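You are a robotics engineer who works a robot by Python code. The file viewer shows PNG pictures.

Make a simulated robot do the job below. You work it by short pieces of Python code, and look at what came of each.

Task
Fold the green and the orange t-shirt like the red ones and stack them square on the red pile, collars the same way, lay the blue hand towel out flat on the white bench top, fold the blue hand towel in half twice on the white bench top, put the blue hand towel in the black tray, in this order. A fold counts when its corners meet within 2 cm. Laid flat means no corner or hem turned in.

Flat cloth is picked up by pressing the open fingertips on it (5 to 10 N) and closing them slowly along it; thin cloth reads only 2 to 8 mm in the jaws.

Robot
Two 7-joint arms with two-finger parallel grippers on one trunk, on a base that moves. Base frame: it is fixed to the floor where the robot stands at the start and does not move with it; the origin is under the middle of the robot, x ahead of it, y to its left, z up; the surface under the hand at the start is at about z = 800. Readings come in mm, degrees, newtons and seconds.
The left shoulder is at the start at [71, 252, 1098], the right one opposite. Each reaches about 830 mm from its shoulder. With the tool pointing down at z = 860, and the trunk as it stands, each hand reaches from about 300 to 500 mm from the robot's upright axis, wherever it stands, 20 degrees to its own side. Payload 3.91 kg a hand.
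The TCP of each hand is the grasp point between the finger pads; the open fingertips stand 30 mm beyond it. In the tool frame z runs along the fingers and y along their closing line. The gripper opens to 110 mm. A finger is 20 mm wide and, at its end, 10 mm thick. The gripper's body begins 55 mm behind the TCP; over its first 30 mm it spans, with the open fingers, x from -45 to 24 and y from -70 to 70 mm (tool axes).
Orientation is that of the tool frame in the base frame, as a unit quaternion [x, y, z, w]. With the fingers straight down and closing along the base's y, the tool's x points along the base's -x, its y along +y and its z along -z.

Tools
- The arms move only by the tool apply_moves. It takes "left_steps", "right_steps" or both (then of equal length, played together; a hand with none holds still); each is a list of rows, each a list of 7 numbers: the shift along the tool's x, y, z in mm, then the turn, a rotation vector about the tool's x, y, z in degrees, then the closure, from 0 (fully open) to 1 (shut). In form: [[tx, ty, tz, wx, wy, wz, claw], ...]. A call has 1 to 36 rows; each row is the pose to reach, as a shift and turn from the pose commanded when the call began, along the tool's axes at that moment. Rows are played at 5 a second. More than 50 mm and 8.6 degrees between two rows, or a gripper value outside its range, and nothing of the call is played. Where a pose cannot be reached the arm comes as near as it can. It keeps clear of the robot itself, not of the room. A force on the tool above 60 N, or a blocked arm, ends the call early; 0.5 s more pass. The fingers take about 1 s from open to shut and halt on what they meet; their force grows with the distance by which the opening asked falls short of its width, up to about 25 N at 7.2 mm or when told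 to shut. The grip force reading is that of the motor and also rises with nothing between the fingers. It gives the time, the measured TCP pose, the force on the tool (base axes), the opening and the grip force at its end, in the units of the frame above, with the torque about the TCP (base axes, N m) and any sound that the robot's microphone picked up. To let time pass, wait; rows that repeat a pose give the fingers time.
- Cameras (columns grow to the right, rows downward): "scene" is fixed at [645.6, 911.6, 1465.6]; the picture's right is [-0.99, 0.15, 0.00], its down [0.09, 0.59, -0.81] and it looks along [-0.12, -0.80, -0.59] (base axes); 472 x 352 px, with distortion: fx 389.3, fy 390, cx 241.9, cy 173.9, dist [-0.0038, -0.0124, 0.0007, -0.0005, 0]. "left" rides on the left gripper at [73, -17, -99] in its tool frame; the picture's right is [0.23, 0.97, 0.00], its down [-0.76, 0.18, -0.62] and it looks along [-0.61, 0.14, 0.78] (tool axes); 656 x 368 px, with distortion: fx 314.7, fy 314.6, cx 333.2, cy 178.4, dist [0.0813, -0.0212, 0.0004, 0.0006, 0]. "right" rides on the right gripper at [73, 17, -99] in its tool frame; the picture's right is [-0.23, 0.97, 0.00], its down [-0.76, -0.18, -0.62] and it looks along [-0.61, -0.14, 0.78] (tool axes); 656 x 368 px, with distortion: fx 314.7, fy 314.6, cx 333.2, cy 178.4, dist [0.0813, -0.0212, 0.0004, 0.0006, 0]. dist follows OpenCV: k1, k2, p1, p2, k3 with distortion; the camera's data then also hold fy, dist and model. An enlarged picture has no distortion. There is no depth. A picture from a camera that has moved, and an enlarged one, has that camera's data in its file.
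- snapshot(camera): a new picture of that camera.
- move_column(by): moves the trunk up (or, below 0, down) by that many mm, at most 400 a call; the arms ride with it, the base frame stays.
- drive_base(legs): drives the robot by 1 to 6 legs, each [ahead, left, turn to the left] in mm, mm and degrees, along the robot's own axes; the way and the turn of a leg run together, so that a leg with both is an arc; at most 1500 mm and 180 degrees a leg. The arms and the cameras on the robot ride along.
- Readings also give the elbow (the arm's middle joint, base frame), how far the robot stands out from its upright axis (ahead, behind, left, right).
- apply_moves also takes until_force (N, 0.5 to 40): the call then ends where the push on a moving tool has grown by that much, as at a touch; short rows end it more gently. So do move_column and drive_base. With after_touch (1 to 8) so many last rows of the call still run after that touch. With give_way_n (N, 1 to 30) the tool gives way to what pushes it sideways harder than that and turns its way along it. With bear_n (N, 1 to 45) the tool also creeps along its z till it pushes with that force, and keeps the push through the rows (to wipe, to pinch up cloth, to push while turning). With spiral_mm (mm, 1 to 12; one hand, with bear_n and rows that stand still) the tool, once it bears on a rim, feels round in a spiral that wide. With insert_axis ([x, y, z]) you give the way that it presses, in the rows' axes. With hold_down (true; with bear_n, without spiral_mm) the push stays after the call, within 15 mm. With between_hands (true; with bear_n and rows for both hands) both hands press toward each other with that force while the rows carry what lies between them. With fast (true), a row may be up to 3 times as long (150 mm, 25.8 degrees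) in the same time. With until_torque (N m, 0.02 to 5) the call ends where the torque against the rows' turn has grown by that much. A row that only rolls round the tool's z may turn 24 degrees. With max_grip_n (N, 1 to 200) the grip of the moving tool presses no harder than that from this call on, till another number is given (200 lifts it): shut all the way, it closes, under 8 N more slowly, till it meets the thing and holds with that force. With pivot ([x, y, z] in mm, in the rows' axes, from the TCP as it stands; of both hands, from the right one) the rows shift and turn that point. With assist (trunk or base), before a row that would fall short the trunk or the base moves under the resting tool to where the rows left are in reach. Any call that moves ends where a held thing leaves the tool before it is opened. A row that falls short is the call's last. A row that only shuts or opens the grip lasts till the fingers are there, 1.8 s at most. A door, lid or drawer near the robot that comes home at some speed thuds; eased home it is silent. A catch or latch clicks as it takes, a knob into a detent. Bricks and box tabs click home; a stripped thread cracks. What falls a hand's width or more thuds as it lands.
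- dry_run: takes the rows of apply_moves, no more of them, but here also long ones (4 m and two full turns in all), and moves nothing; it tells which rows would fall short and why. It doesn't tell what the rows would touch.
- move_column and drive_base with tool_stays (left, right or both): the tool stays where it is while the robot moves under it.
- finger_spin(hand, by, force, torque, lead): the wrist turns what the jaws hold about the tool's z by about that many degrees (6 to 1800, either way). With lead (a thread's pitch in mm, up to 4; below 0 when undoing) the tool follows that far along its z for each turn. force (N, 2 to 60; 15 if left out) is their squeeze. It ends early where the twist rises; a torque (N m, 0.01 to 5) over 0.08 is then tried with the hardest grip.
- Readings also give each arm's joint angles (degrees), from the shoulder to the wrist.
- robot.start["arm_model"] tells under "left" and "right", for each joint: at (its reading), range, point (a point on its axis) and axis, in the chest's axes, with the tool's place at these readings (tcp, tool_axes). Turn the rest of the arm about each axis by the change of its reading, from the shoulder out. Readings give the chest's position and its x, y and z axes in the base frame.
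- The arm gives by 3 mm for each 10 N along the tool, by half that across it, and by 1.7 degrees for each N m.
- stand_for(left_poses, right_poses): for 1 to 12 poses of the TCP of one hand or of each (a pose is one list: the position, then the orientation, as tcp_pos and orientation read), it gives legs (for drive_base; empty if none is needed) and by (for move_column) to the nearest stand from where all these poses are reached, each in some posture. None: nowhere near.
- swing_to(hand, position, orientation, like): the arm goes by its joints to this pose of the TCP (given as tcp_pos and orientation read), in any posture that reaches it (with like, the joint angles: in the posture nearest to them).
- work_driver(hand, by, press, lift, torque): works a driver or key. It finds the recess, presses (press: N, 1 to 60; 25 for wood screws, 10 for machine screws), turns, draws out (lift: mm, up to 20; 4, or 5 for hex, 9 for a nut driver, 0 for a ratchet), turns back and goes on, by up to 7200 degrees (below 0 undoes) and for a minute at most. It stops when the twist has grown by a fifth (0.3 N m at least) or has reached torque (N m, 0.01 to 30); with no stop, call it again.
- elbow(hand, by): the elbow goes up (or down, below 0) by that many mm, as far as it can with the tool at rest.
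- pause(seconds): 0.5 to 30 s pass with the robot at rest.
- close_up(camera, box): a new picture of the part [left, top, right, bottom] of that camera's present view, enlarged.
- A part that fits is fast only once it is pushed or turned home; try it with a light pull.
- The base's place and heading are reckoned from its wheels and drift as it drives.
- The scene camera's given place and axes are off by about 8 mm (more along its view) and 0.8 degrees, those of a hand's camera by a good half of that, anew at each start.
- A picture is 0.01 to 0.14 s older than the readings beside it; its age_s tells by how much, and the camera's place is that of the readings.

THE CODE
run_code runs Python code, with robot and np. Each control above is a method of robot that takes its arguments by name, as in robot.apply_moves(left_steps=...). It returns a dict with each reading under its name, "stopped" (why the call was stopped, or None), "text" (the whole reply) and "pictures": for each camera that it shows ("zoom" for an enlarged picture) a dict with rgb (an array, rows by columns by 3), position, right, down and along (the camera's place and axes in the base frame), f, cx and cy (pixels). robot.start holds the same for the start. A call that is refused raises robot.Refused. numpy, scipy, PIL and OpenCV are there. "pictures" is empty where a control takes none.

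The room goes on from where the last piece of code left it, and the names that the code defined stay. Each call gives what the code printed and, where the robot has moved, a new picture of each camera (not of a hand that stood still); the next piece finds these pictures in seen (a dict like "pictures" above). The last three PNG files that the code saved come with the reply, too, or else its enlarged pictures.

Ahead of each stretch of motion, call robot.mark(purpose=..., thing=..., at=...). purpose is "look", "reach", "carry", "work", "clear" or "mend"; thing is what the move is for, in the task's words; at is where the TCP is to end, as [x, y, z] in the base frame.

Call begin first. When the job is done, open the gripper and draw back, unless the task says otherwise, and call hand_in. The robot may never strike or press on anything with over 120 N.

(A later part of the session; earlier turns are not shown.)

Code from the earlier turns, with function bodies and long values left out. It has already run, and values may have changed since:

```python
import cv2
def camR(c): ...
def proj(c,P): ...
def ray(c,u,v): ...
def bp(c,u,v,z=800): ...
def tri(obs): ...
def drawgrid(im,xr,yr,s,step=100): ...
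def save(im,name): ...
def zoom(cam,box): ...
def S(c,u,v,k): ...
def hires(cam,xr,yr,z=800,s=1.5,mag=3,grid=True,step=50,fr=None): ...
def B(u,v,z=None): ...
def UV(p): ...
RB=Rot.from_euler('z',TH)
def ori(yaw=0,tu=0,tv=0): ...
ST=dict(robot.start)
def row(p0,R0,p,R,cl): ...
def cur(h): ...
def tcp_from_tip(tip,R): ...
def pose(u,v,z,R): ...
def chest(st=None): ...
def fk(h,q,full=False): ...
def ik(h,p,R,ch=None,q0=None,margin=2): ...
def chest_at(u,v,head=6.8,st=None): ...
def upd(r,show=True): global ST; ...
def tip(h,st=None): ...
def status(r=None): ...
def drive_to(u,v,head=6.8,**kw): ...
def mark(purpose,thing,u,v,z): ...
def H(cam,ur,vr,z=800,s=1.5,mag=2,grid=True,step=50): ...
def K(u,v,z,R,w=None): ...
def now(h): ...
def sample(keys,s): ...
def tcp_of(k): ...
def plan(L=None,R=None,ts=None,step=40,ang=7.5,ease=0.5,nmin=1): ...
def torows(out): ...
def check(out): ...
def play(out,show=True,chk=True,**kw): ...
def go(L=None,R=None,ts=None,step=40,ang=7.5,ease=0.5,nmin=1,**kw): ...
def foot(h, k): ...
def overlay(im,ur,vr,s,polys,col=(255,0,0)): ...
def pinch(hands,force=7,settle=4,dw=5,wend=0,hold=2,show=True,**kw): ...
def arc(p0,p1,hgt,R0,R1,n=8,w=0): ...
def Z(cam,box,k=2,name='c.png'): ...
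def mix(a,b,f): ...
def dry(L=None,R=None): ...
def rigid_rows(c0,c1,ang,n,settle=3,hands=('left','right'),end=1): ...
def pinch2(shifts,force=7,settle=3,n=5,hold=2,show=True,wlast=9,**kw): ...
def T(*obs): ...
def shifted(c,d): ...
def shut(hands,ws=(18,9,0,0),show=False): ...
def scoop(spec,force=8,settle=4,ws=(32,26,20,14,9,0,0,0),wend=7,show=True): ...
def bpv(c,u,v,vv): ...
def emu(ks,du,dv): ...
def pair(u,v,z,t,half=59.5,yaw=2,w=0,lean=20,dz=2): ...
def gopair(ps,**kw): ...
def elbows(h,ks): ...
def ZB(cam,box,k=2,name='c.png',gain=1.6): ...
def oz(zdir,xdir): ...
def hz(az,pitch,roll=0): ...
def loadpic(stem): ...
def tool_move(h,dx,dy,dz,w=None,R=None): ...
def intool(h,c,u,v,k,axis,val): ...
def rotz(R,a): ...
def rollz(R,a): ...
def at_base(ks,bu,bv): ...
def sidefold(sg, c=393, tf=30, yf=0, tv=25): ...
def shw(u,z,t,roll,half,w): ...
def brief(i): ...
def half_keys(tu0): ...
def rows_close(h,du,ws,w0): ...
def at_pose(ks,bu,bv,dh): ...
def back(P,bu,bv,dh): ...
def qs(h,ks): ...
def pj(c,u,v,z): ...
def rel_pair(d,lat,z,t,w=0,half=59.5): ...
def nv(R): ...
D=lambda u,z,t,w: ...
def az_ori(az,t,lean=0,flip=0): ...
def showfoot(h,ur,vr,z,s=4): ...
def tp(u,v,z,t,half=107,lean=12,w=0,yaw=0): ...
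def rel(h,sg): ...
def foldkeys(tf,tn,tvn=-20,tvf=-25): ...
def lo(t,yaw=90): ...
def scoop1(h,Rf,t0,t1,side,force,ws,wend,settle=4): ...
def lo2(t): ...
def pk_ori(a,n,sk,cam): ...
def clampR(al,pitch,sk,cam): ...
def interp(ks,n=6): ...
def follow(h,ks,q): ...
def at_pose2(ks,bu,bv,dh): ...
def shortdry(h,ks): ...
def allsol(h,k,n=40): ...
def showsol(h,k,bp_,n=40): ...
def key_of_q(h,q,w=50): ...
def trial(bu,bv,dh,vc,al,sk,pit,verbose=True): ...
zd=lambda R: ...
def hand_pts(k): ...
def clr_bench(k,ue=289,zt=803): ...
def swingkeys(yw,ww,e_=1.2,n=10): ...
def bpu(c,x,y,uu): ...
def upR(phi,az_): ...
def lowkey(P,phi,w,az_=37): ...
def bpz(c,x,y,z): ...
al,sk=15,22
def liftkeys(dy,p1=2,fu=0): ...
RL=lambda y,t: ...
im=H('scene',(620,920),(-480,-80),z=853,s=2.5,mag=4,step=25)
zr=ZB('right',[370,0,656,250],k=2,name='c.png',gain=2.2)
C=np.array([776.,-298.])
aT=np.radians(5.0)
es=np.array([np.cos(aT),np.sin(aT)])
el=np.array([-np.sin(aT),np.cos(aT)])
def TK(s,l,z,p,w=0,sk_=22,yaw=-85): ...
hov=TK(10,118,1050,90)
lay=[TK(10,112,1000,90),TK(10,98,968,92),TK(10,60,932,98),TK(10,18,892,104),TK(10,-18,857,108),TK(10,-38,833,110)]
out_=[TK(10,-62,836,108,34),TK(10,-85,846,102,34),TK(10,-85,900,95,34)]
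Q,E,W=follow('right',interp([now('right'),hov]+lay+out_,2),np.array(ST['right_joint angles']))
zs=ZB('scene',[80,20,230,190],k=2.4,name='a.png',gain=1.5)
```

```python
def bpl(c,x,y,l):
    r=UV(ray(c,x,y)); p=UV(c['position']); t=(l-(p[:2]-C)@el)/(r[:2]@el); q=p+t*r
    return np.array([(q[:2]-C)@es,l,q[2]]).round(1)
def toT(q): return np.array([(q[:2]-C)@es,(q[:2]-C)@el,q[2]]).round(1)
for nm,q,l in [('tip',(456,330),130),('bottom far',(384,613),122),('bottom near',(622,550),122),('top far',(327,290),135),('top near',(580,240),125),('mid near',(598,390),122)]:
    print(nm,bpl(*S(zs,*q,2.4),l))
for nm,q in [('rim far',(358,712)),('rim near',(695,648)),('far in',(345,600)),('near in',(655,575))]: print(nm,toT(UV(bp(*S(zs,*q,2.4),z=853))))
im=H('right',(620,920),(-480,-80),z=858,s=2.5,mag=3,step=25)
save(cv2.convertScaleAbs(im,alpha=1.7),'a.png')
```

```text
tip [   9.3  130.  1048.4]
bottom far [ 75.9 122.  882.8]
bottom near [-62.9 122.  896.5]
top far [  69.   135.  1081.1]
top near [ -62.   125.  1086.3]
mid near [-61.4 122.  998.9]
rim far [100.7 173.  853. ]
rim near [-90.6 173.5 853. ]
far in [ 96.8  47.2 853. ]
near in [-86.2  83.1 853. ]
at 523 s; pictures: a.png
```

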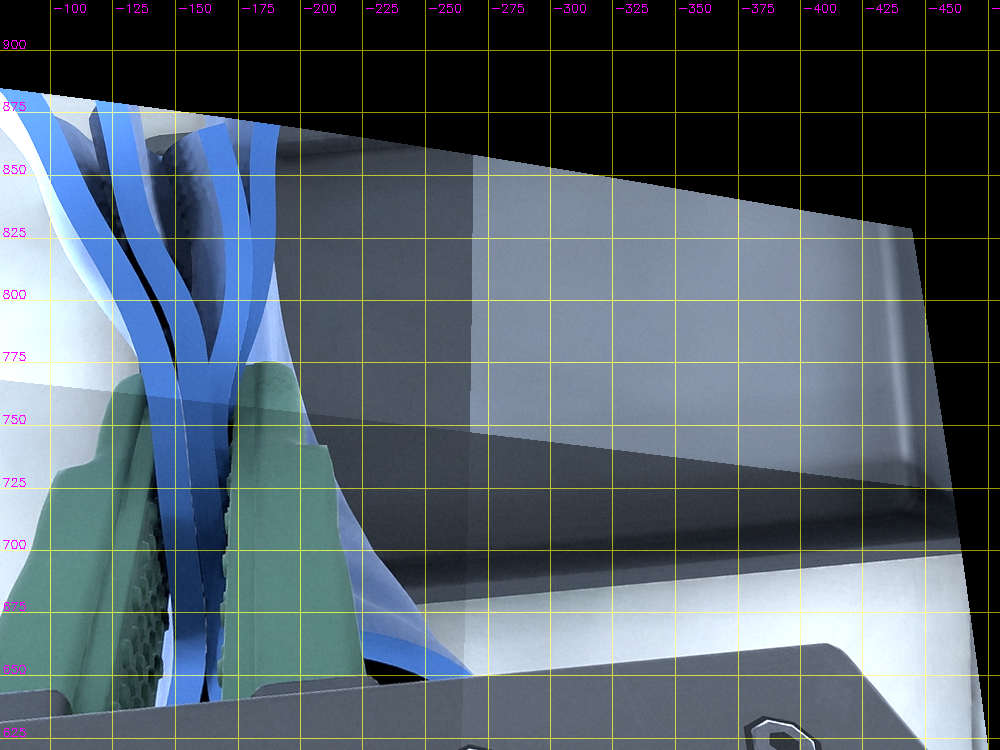

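```python
lay=[TK(9,116,1005,90),TK(9,104,972,92),TK(9,84,950,95),TK(9,56,928,98),TK(9,16,892,104)]
r=go(R=lay,step=16,ang=4,ease=0.4)
zs=ZB('scene',[85,60,205,185],k=2.4,name='a.png',gain=1.7)
```

```text
t 527.0 stopped None base [99.9 55.5] 6.9 chest z 1108.9
  left tip [544.1 158.1 985.1] dir [-0.01, -0.0, -1.0] w 60.0 gf 0.1 F [0.4, 0.1, -0.2] q [125.9, 30.5, -78.4, 110.0, -79.5, 101.9, -28.4]
  right tip [ 783.6 -281.8  892.4] dir [0.35, 0.25, -0.9] w 9.6 gf 25.0 F [-0.5, 0.1, -0.3] q [104.3, 47.3, -64.6, 72.9, -98.6, 74.8, 19.8]
  > right joints allow a turn about the tool's z of: [150.0, -190.0]
at 527 s; pictures: scene, right, a.png
```

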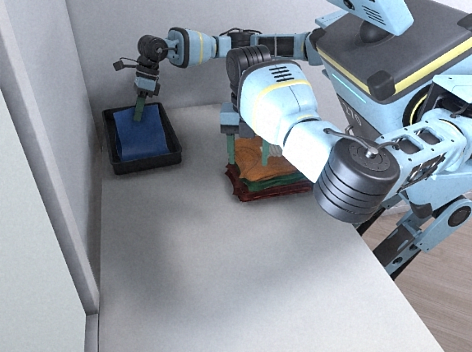

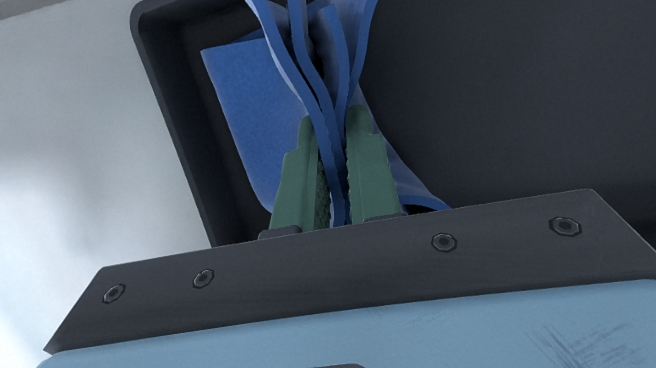

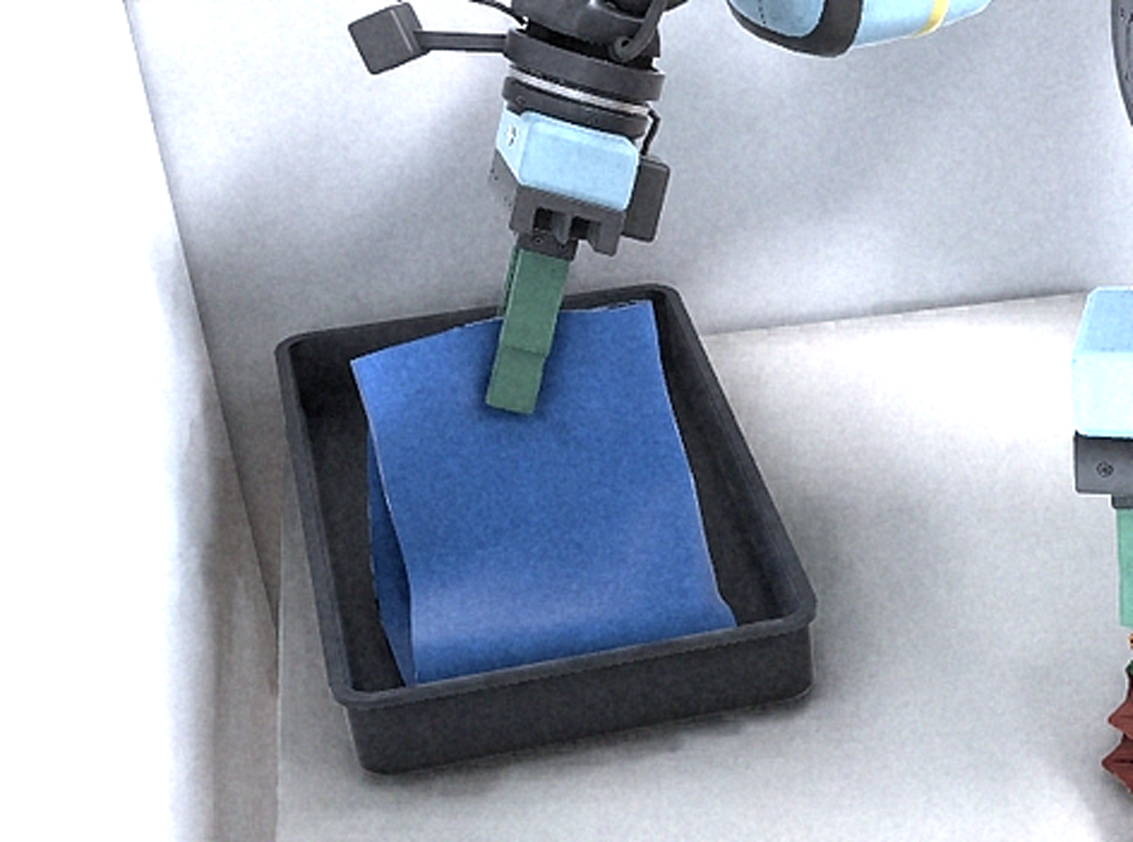

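```python
pr=robot.snapshot(camera='right')['pictures']['right']
for q in [(201,51),(230,130),(258,198)]: print([toT(UV(bp(pr,*q,z=z))) for z in (812,822,832)])
for q in [(140,20),(180,130),(215,245)]: print('rim',toT(UV(bp(pr,*q,z=858))))
fin=[TK(9,-16,858,108),TK(9,-38,832,111)]
for k in fin+[TK(9,-62,834,109,34),TK(9,-84,844,102,34)]:
    P_=np.array([toT(p) for p in hand_pts(k)])
    low=P_[8:][np.argsort(P_[8:,2])[:3]]
    print(low.round().tolist(), P_[:8,2].min().round())
print(ST['right_elbow'], UV(np.array(ST['right_elbow'])))
zr=ZB('right',[120,0,480,230],k=2,name='a.png',gain=2)
```

```text
[array([ 74.8, 135.6, 812. ]), array([ 72.7, 127.8, 822. ]), array([ 70.6, 120. , 832. ])]
[array([ 13.6, 132.4, 812. ]), array([ 14.2, 124.7, 822. ]), array([ 14.9, 117. , 832. ])]
[array([-47.5, 125.5, 812. ]), array([-44. , 118.2, 822. ]), array([-40.6, 110.8, 832. ])]
rim [ 90.5 135.3 858. ]
rim [ 22.8 136.1 858. ]
rim [-65.8 141.4 858. ]
[[-65.0, -102.0, 895.0], [-1.0, -110.0, 920.0], [-76.0, -110.0, 922.0]] 851.0
[[-65.0, -126.0, 865.0], [-1.0, -135.0, 889.0], [-76.0, -136.0, 891.0]] 825.0
[[-65.0, -148.0, 870.0], [-1.0, -157.0, 894.0], [-76.0, -157.0, 896.0]] 822.0
[[-65.0, -165.0, 890.0], [-1.0, -171.0, 915.0], [-76.0, -171.0, 917.0]] 835.0
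[461.0, -372.9, 1045.0] [ 413.6 -424.9 1045. ]
at 527 s; pictures: a.png
```

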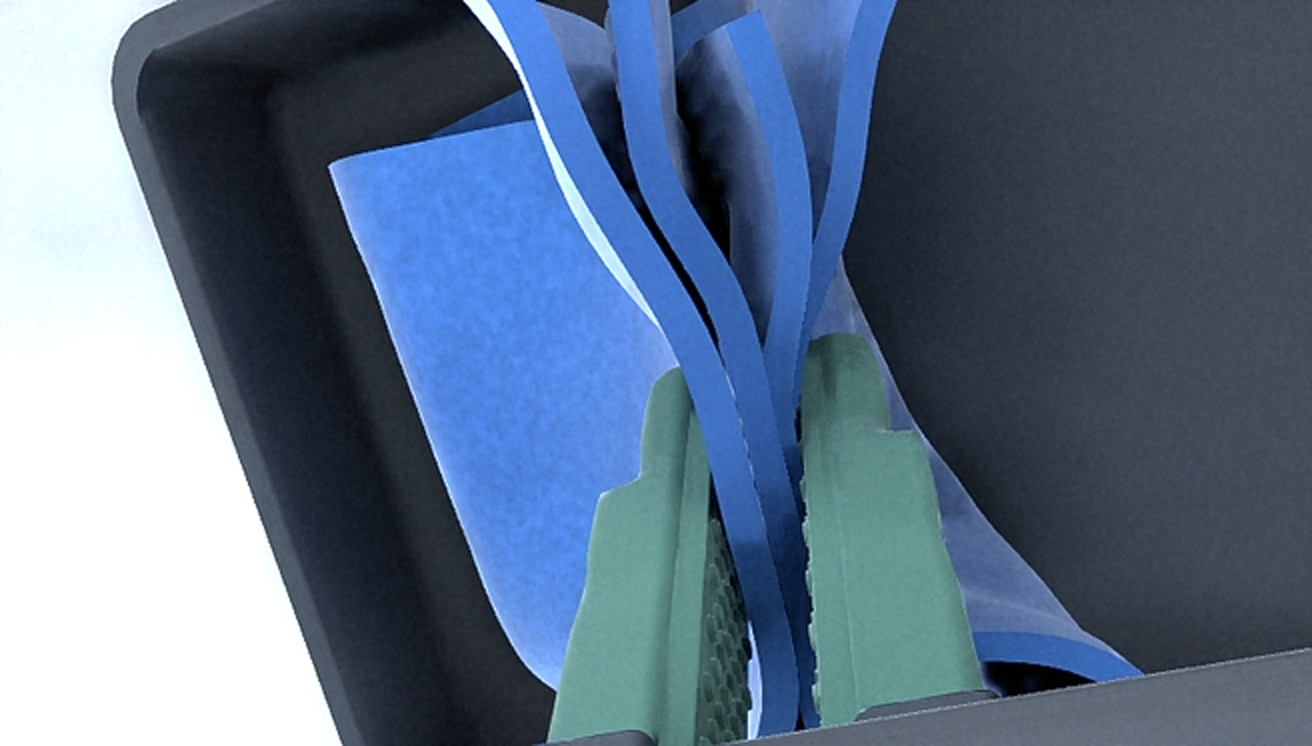

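```python
print('cam',toT(UV(zr['position'])),toT(UV(pr['position'])), zr.get('age_s'), pr.get('age_s'))
for nm,q in [('rim out',(200,350)),('rim in',(225,340)),('floor',(350,330)),('rim in2',(340,660))]:
    print(nm,[toT(UV(bp(*S(zr,*q,2),z=z))) for z in (805,845,858)])
im=H('right',(620,920),(-480,-80),z=858,s=2.5,mag=3,step=25); save(cv2.convertScaleAbs(im,alpha=2),'a.png')
im=H('scene',(620,920),(-480,-80),z=853,s=2.5,mag=4,step=25); save(cv2.convertScaleAbs(im,alpha=1.7),'b.png')
```

```text
cam [  28.5  -35.5 1031. ] [  28.5  -35.5 1031. ] 0.038 0.038
rim out [array([ 42.4, 201.6, 805. ]), array([ 40. , 159.7, 845. ]), array([ 39.2, 146. , 858. ])]
rim in [array([ 43.4, 192. , 805. ]), array([ 40.7, 151.7, 845. ]), array([ 39.9, 138.7, 858. ])]
floor [array([ 38.3, 151.2, 805. ]), array([ 36.5, 118.2, 845. ]), array([ 36. , 107.4, 858. ])]
rim in2 [array([-50.6, 191. , 805. ]), array([-36.6, 150.9, 845. ]), array([-32.1, 137.9, 858. ])]
at 527 s; pictures: a.png, b.png
```

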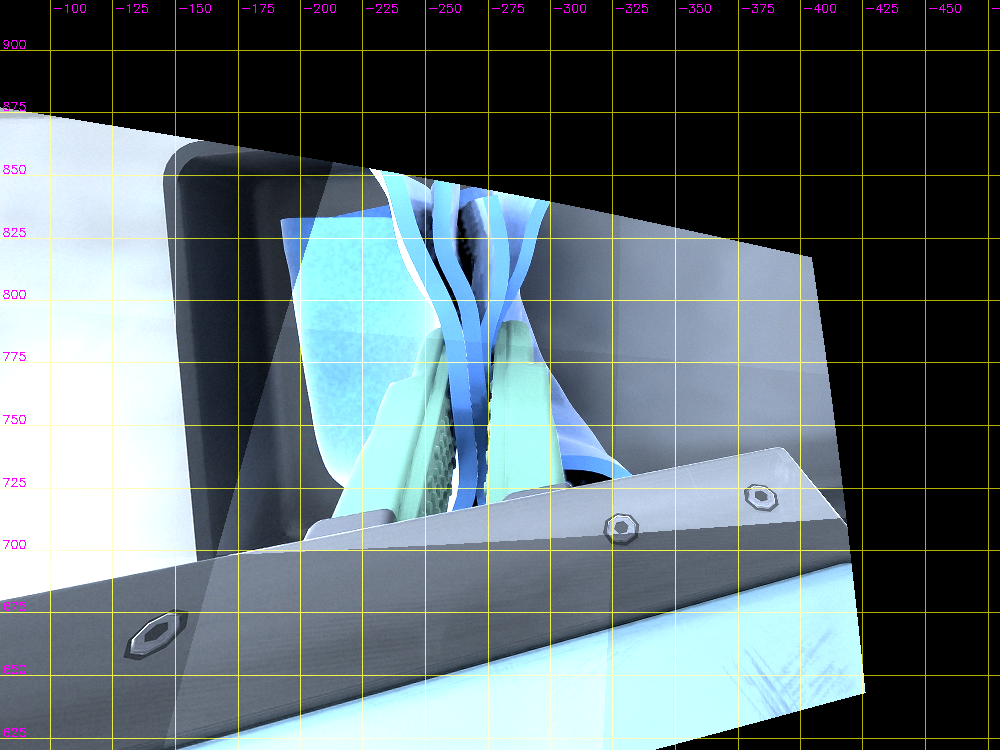

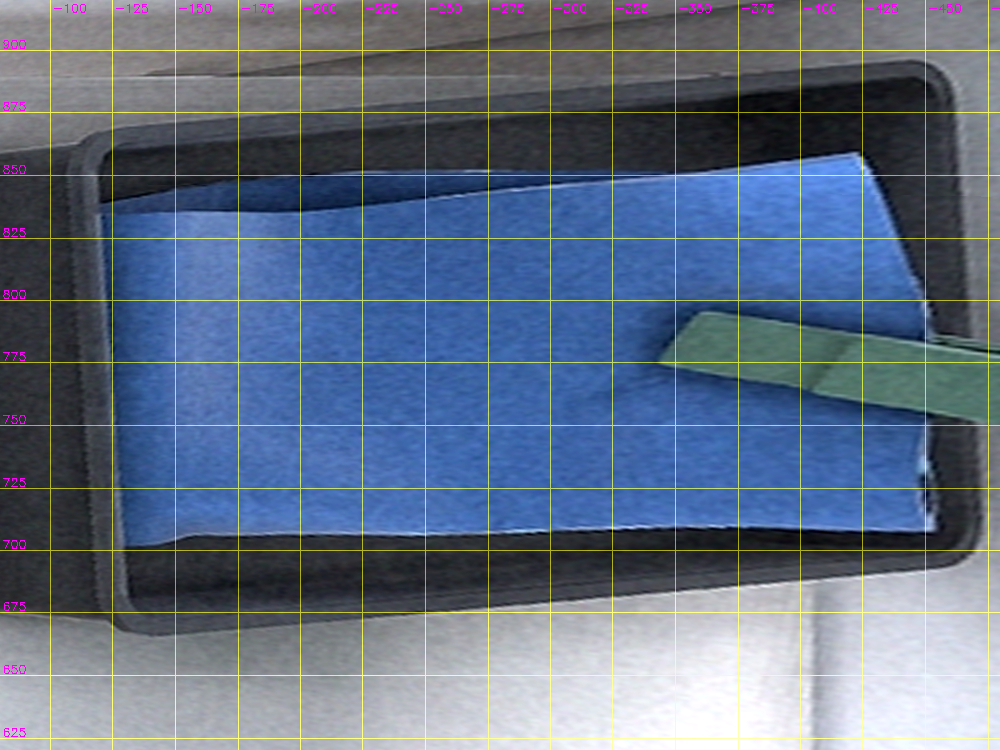

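```python
fin=[TK(9,-16,858,108),TK(9,-38,831,112)]
r=go(R=fin,step=12,ang=4,ease=0.6)
zs=ZB('scene',[85,70,205,185],k=2.4,name='a.png',gain=1.7)
zr=ZB('right',[100,0,500,260],k=2,name='b.png',gain=2)
print(UV(np.array(ST['right_elbow'])))
```

```text
t 529.6 stopped None base [99.8 55.5] 6.9 chest z 1108.9
  left tip [544.  157.9 985.2] dir [-0.01, -0.0, -1.0] w 60.0 gf 0.1 F [0.4, -0.1, -0.2] q [125.9, 30.5, -78.4, 110.0, -79.5, 101.9, -28.4]
  right tip [ 788.3 -334.9  831.3] dir [0.35, 0.39, -0.86] w 9.6 gf 25.3 F [-0.4, 0.2, 0.5] q [96.8, 47.5, -59.9, 58.2, -88.2, 69.4, 2.1]
  > right joints allow a turn about the tool's z of: [170.0, -170.0]
[ 403.4 -427.  1017.1]
at 530 s; pictures: scene, right, a.png, b.png
```

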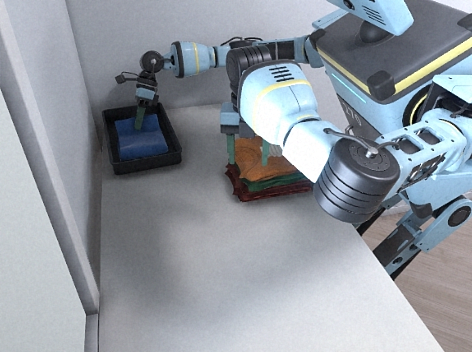

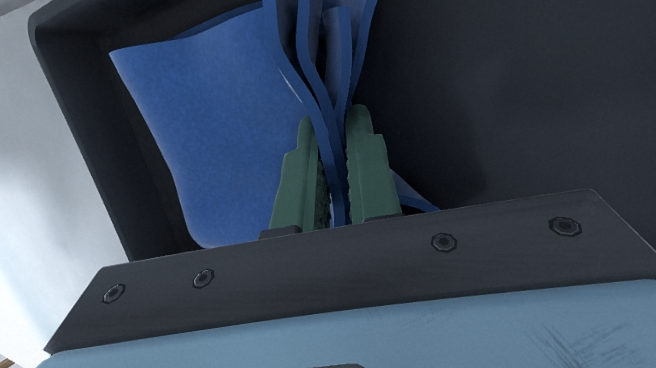

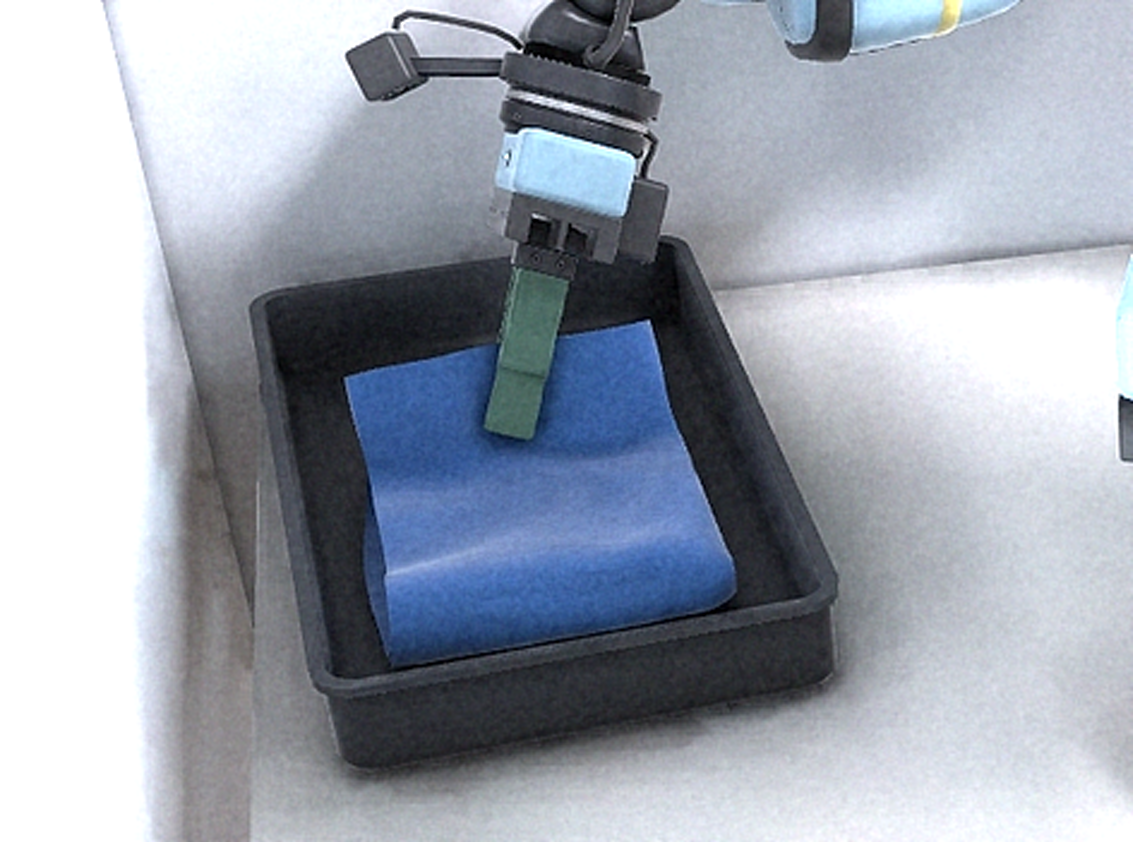

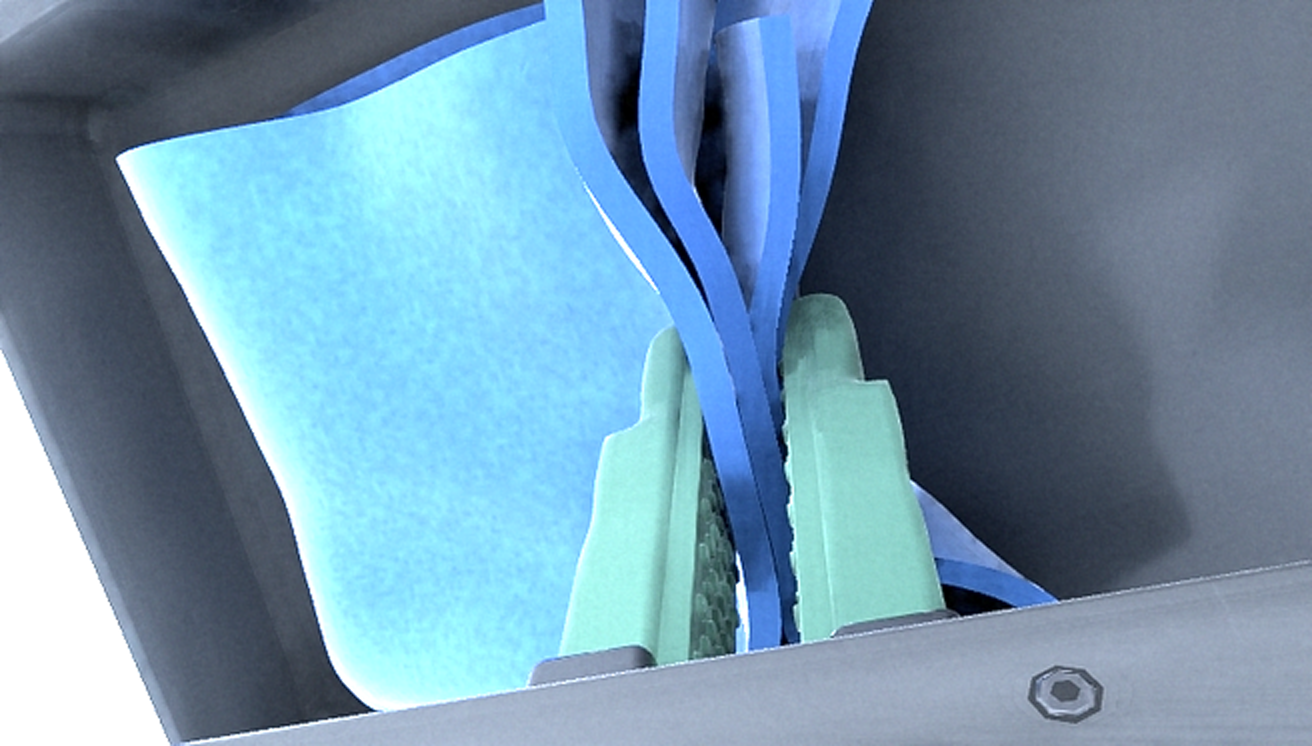

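```python
ko=[TK(9,-40,831,112,20),TK(9,-44,832,112,34),TK(9,-62,836,109,40),TK(9,-84,846,103,40),TK(9,-80,880,96,40),TK(5,-50,925,90,40)]
mark('clear','blue hand towel',*(ko[-1][0]-30*zd(ko[-1][1])))
r=go(R=ko,ts=[0,1,2,3.6,5.4,7.2,9.5],step=14,ang=4,ease=0.3)
zs=ZB('scene',[85,70,205,185],k=2.4,name='a.png',gain=1.7)
save(cv2.convertScaleAbs(cv2.resize(robot.snapshot(camera='right')['pictures']['right']['rgb'],None,fx=1.8,fy=1.8,interpolation=cv2.INTER_CUBIC),alpha=1.6),'b.png')
```

```text
t 533.9 stopped None base [99.8 55.5] 6.9 chest z 1109.5
  left tip [544.  158.1 985. ] dir [-0.01, -0.0, -1.0] w 60.0 gf 0.1 F [0.5, 0.1, -0.2] q [125.8, 30.5, -78.5, 110.0, -79.5, 101.9, -28.4]
  right tip [ 785.7 -347.3  924.9] dir [0.37, 0.02, -0.93] w 40.0 gf 0.1 F [-0.4, -0.5, -0.3] q [111.0, 49.0, -69.3, 71.3, -106.3, 80.6, 15.7]
  > right joints allow a turn about the tool's z of: [160.0, -190.0]
at 534 s; pictures: scene, right, a.png, b.png
```

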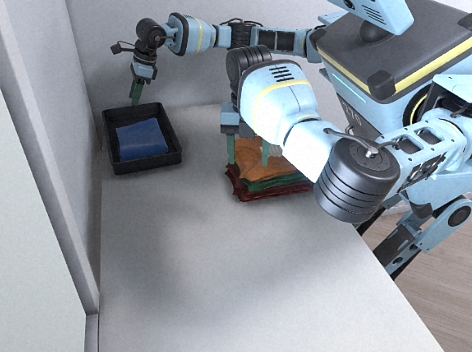

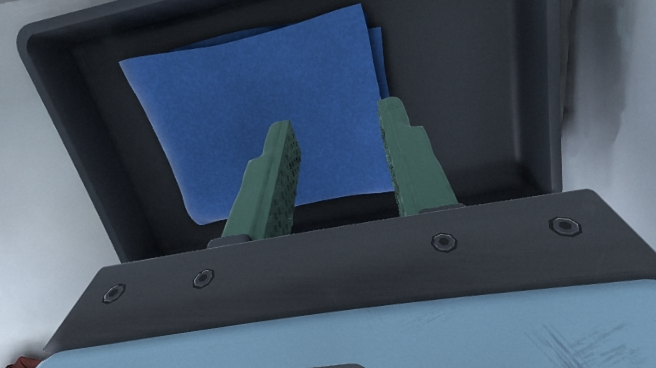

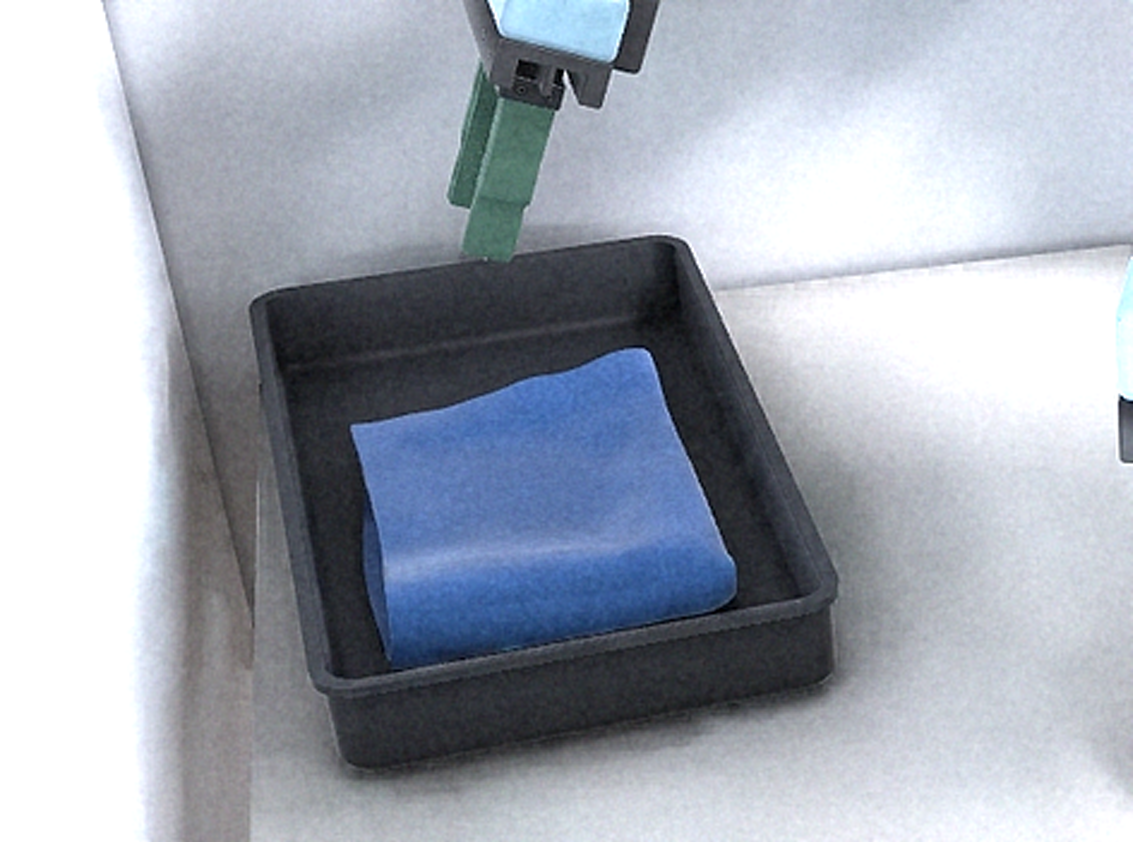

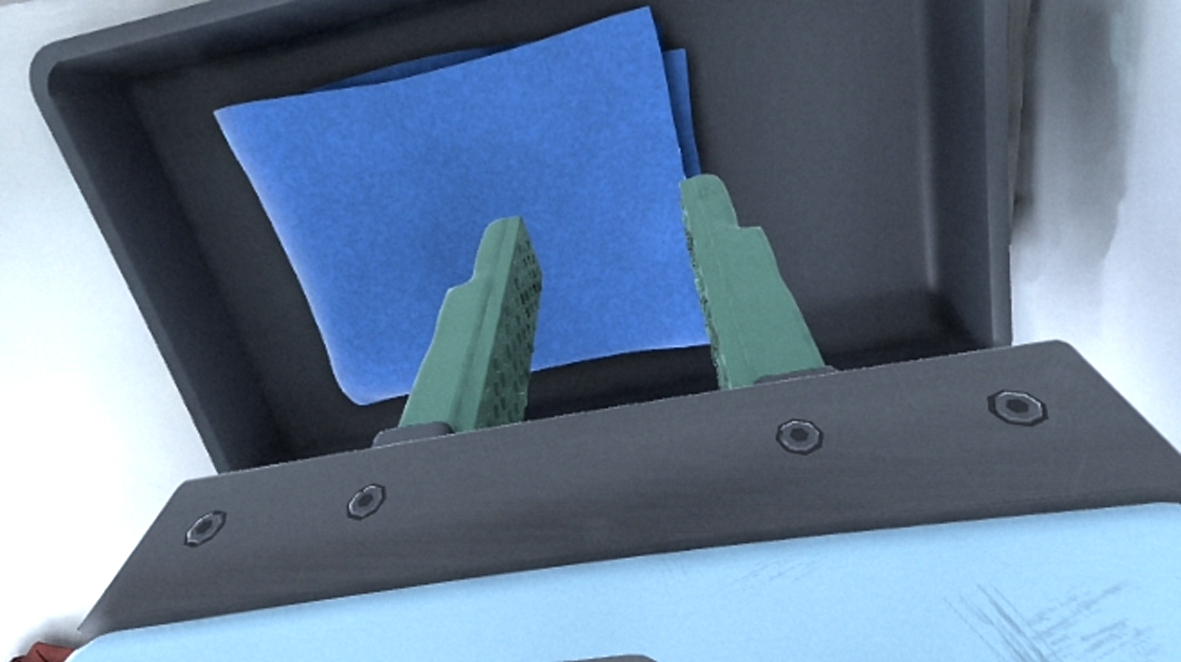

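```python
zA=ZB('right',[325,0,415,60],k=1.6,name='a.png',gain=2.4)
zS=ZB('scene',[108,118,138,142],k=2,name='b.png',gain=2.2)
im=H('right',(660,900),(-470,-130),z=820,s=3,mag=3,step=25); save(cv2.convertScaleAbs(im,alpha=1.8),'c.png')
print(toT(UV(zA['position'])))
```

```text
[  25.9  -66.1 1071.4]
at 534 s; pictures: a.png, b.png, c.png
```

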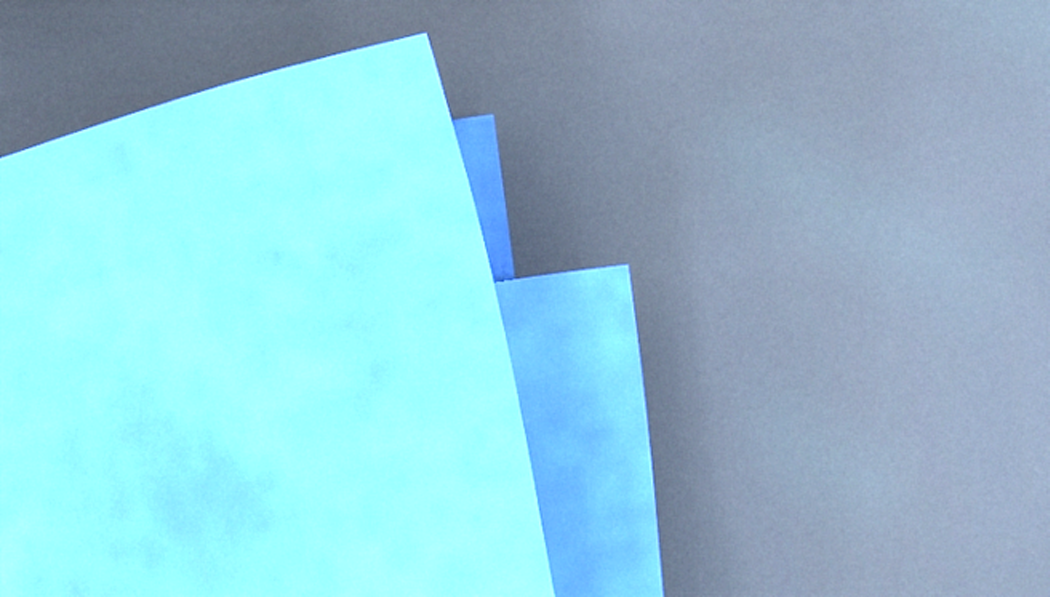

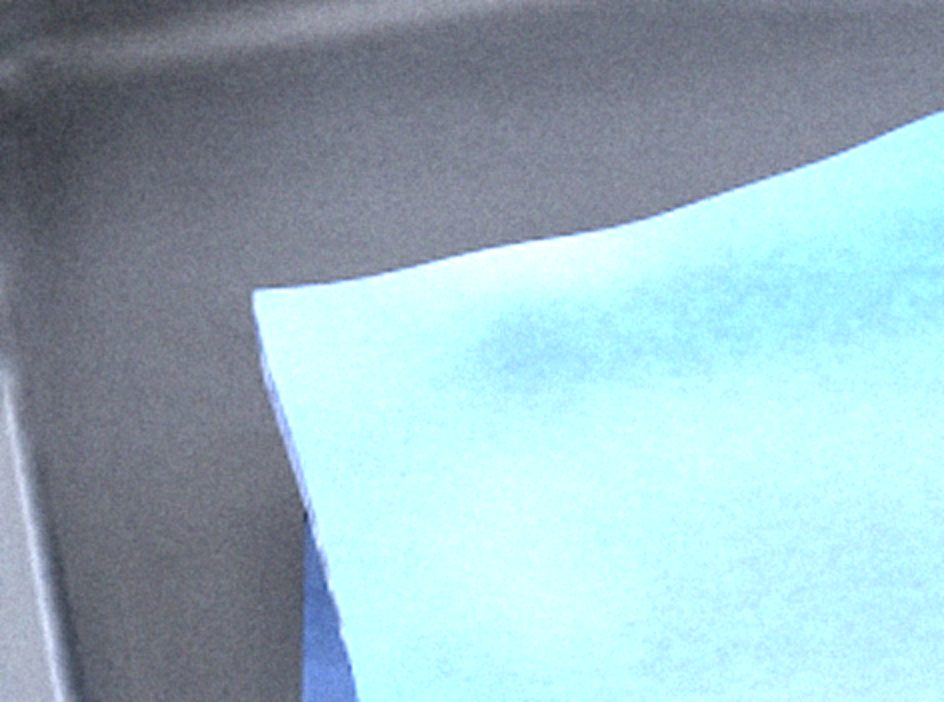

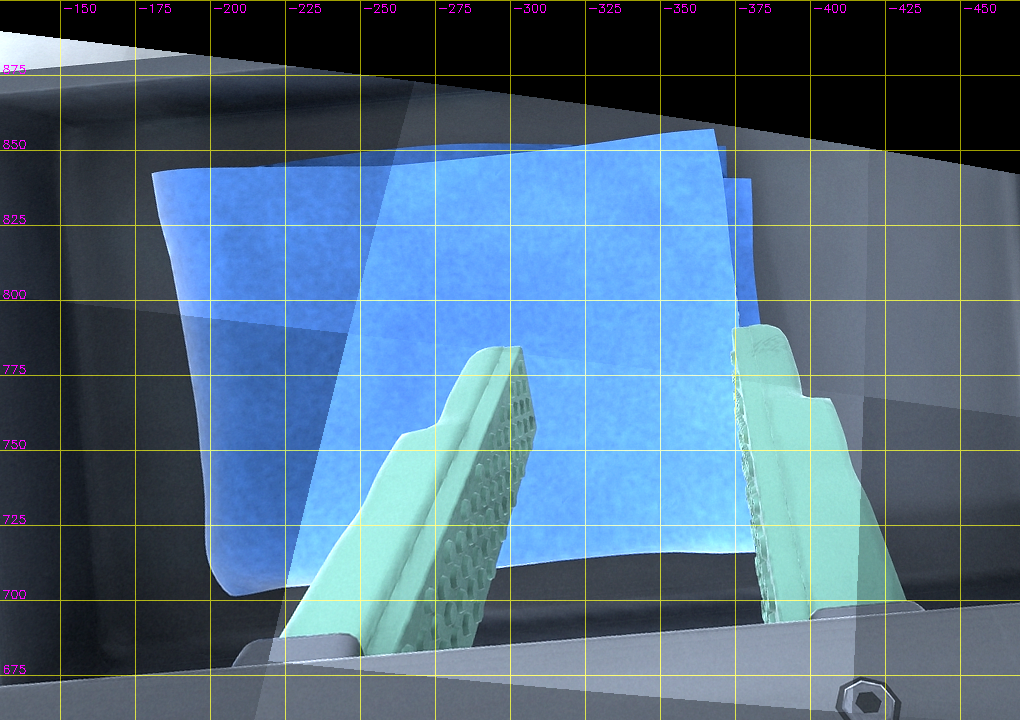

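```python
P1,e=T((zA,427,33,1.6),(zS,253,290,2)); print('L1',toT(P1),e)
c={'L1':toT(UV(bp(*S(zA,427,33,1.6),z=828))),'L3':toT(UV(bp(*S(zA,629,265,1.6),z=813))),'L4':toT(UV(bp(*S(zA,493,114,1.6),z=808)))}
print(c)
for a,b in (('L1','L3'),('L1','L4'),('L3','L4')): print(a,b,np.linalg.norm((c[a]-c[b])[:2]).round(1))
```

```text
L1 [ 73.4 -76.4 827.3] [0.1, 0.1]
{'L1': array([ 73.1, -76.3, 828. ]), 'L3': array([ 57.9, -88.2, 813. ]), 'L4': array([ 70.7, -80.8, 808. ])}
L1 L3 19.3
L1 L4 5.1
L3 L4 14.8
at 534 s; pictures: none, as the robot has not moved
```

```python
def fromT(s,l,z): q=C+s*es+l*el; return np.array([q[0],q[1],z])
def nudgekey(s,l,z,w,tilt,yaw=-105,sk_=23):
    """(s,l,z): lowest corner of the stop finger's pad"""
    R=clampR(yaw,90+tilt,sk_,1); M=RB.inv()*R
    return K(*(fromT(s,l,z)-M.apply([-10,w/2,0])),R,w)
def cornerT(k,sx,sy,dy=0): return toT(k[0]+(RB.inv()*k[1]).apply([sx*10,sy*(k[2]/2+dy),0]))
k_a=nudgekey(20,-88.5,806.5,46,19); k_b=nudgekey(20,-88.5,806.9,36,23)
for k in (k_a,k_b):
    print('stop',cornerT(k,-1,1),cornerT(k,1,1),cornerT(k,-1,1,8),'drag',cornerT(k,-1,-1),cornerT(k,1,-1))
    P_=np.array([toT(p) for p in hand_pts(k)]); print(P_[8:][np.argsort(P_[8:,2])[:3]].round().tolist(),'wrist',(k[0]-220*zd(k[1])).round())
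k_p=nudgekey(20,-90,828,46,19)
print(dry(R=[k_p,k_a,k_b]))
Q,E,W=follow('right',interp([now('right'),k_p,k_a,k_b],2),np.array(ST['right_joint angles'])); print(np.c_[Q.round(),E.round(),W].astype(int))
im=H('right',(660,900),(-600,-400),z=801,s=3,mag=2,step=25); save(cv2.convertScaleAbs(im,alpha=1.3),'a.png')
```

```text
stop [ 20.  -88.5 806.5] [ 36.4 -97.2 813.9] [ 17.4 -95.6 803.9] drag [ 34.9 -47.6 821.5] [ 51.3 -56.3 828.9]
[[-64.0, -128.0, 852.0], [-7.0, -158.0, 878.0], [-78.0, -132.0, 878.0]] wrist [ 718. -408. 1009.]
stop [ 20.  -88.5 806.9] [ 36.3 -97.7 814.1] [ 17.5 -95.4 803.8] drag [ 31.3 -57.4 821. ] [ 47.6 -66.5 828.2]
[[-66.0, -135.0, 846.0], [-10.0, -166.0, 871.0], [-81.0, -141.0, 871.0]] wrist [ 713. -426. 1004.]
every row is in reach
[[ 107   49  -71   65 -101   71   22    0  408 -431 1058]
 [ 103   48  -70   58  -96   62   25    0  409 -425 1037]
 [ 101   47  -69   57  -96   61   25    0  409 -424 1032]
 [ 100   47  -69   57  -96   60   25    0  409 -422 1027]
 [ 100   47  -68   56  -94   59   23    0  407 -424 1025]
 [  99   48  -67   56  -92   59   21    0  404 -426 1022]]
at 534 s; pictures: scene, a.png
```

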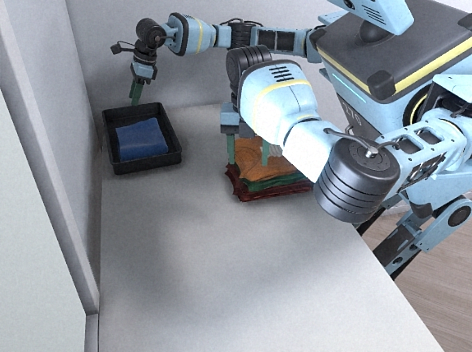

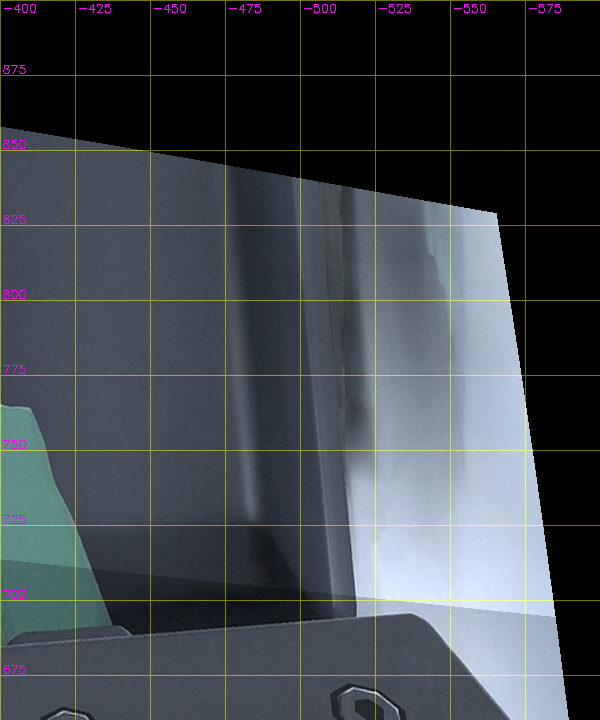

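```python
k_p=nudgekey(32,-90,822,46,19)
mark('mend','blue hand towel',*(nudgekey(32,-88.5,806.5,46,19)[0]-30*zd(k_p[1])))
r=go(R=[k_p],step=18,ang=4,ease=0.8)
pr=robot.snapshot(camera='right')['pictures']['right']
zB=ZB('right',[230,0,480,200],k=2,name='a.png',gain=2.0)
kn=now('right'); kn=(kn[0],kn[1],ST['right_gripper_width'])
im=cv2.resize(cv2.convertScaleAbs(zB['rgb'],alpha=2.0),None,fx=2,fy=2,interpolation=cv2.INTER_CUBIC)
for sx in (-1,1):
    for sy in (-1,1):
        p_=kn[0]+(RB.inv()*kn[1]).apply([sx*10,sy*kn[2]/2,0]); q=proj(zB,np.array(B(*p_))); cv2.circle(im,(int(q[0]*2),int(q[1]*2)),4,(255,0,0),-1)
for nm,v_ in c.items():
    q=proj(zB,np.array(B(*fromT(*v_)))); cv2.circle(im,(int(q[0]*2),int(q[1]*2)),4,(255,255,0),-1)
save(im,'a.png')
zs=ZB('scene',[100,95,180,165],k=2.4,name='b.png',gain=1.7)
```

```text
t 536.5 stopped None base [99.9 55.5] 6.9 chest z 1109.5
  left tip [544.1 158.1 985.1] dir [-0.01, -0.0, -1.0] w 60.0 gf 0.1 F [0.6, 0.2, -0.2] q [125.8, 30.5, -78.5, 110.0, -79.5, 101.9, -28.4]
  right tip [ 830.4 -366.6  832.6] dir [0.45, 0.19, -0.87] w 46.0 gf 0.0 F [-0.2, -0.2, -0.1] q [100.3, 43.7, -63.2, 52.4, -99.4, 63.4, 22.0]
  > right joints allow a turn about the tool's z of: [150.0, -190.0]
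at 536 s; pictures: scene, right, a.png, b.png
```

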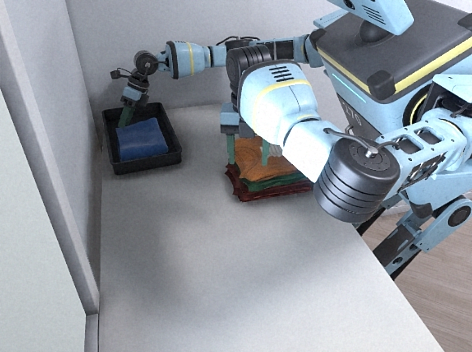

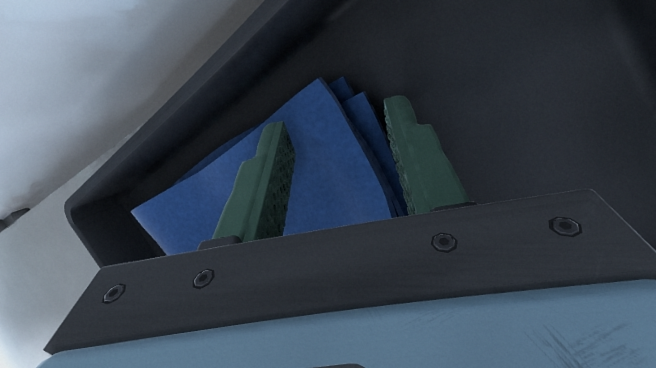

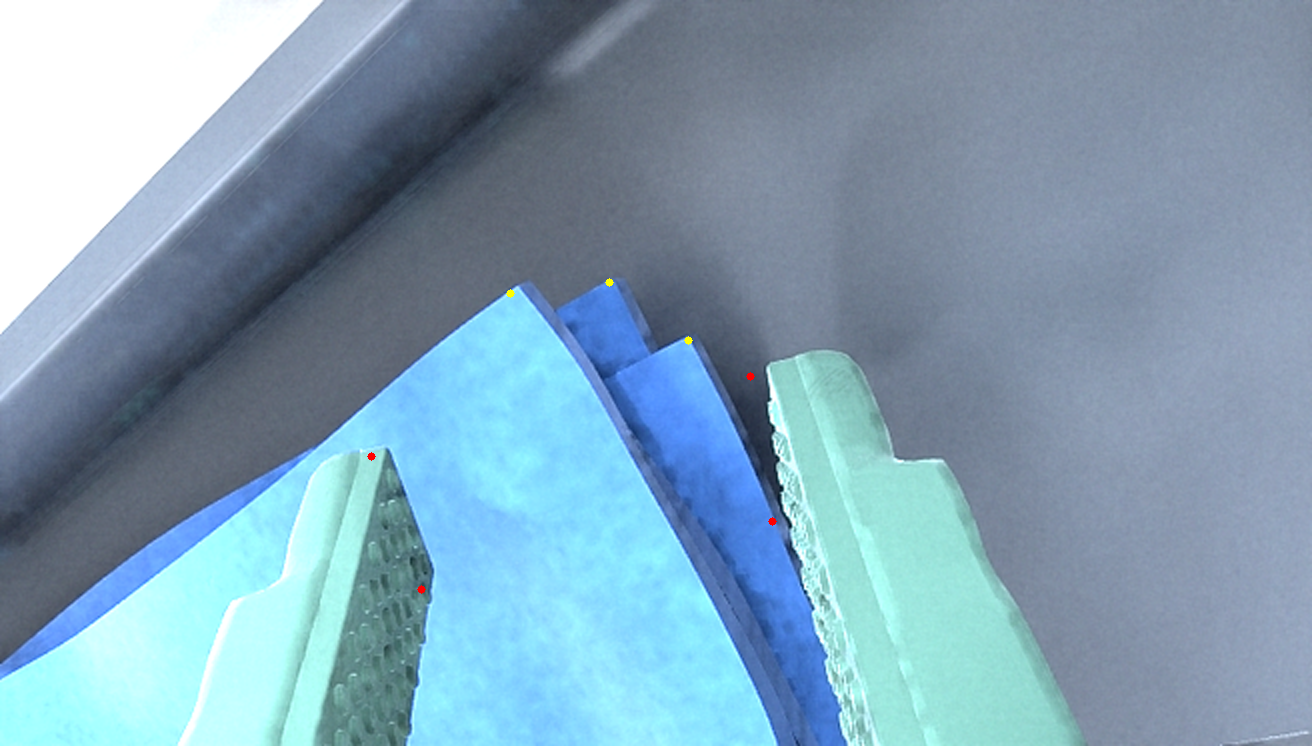

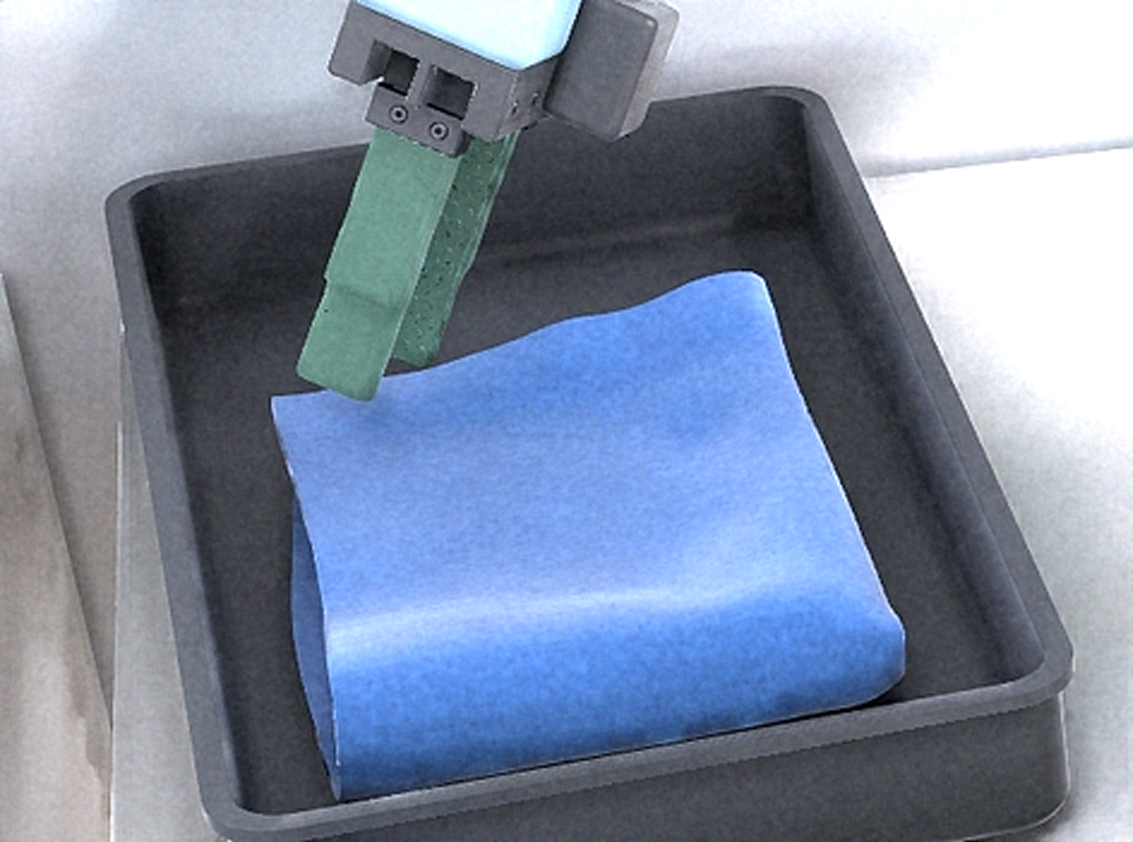

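```python
rows=[nudgekey(32,l_,z_,46,19) for l_,z_ in ((-89,818),(-88,814),(-87.3,811),(-87,809),(-86.8,807.5),(-86.8,806.3))]
r=play({'right':rows},until_force=2.0,chk=False)
kn=now('right'); print(cornerT(kn,-1,1),cornerT(kn,-1,-1))
zB=ZB('right',[230,0,480,200],k=2,name='a.png',gain=2.0)
zs=ZB('scene',[100,95,180,165],k=2.4,name='b.png',gain=1.7)
```

```text
t 538.0 stopped None base [99.8 55.5] 6.9 chest z 1109.5
  left tip [544.  158.  985.1] dir [-0.01, -0.0, -1.0] w 60.0 gf 0.0 F [0.4, 0.2, -0.2] q [125.8, 30.5, -78.5, 110.0, -79.5, 101.9, -28.4]
  right tip [ 829.2 -364.5  818.1] dir [0.46, 0.19, -0.87] w 46.4 gf 0.3 F [-0.3, 0.0, 0.1] q [98.9, 43.4, -63.3, 52.3, -99.5, 61.9, 21.8]
  > right joints allow a turn about the tool's z of: [150.0, -190.0]
[ 31.6 -87.  806.9] [ 46.3 -46.1 821.9]
at 538 s; pictures: scene, right, a.png, b.png
```

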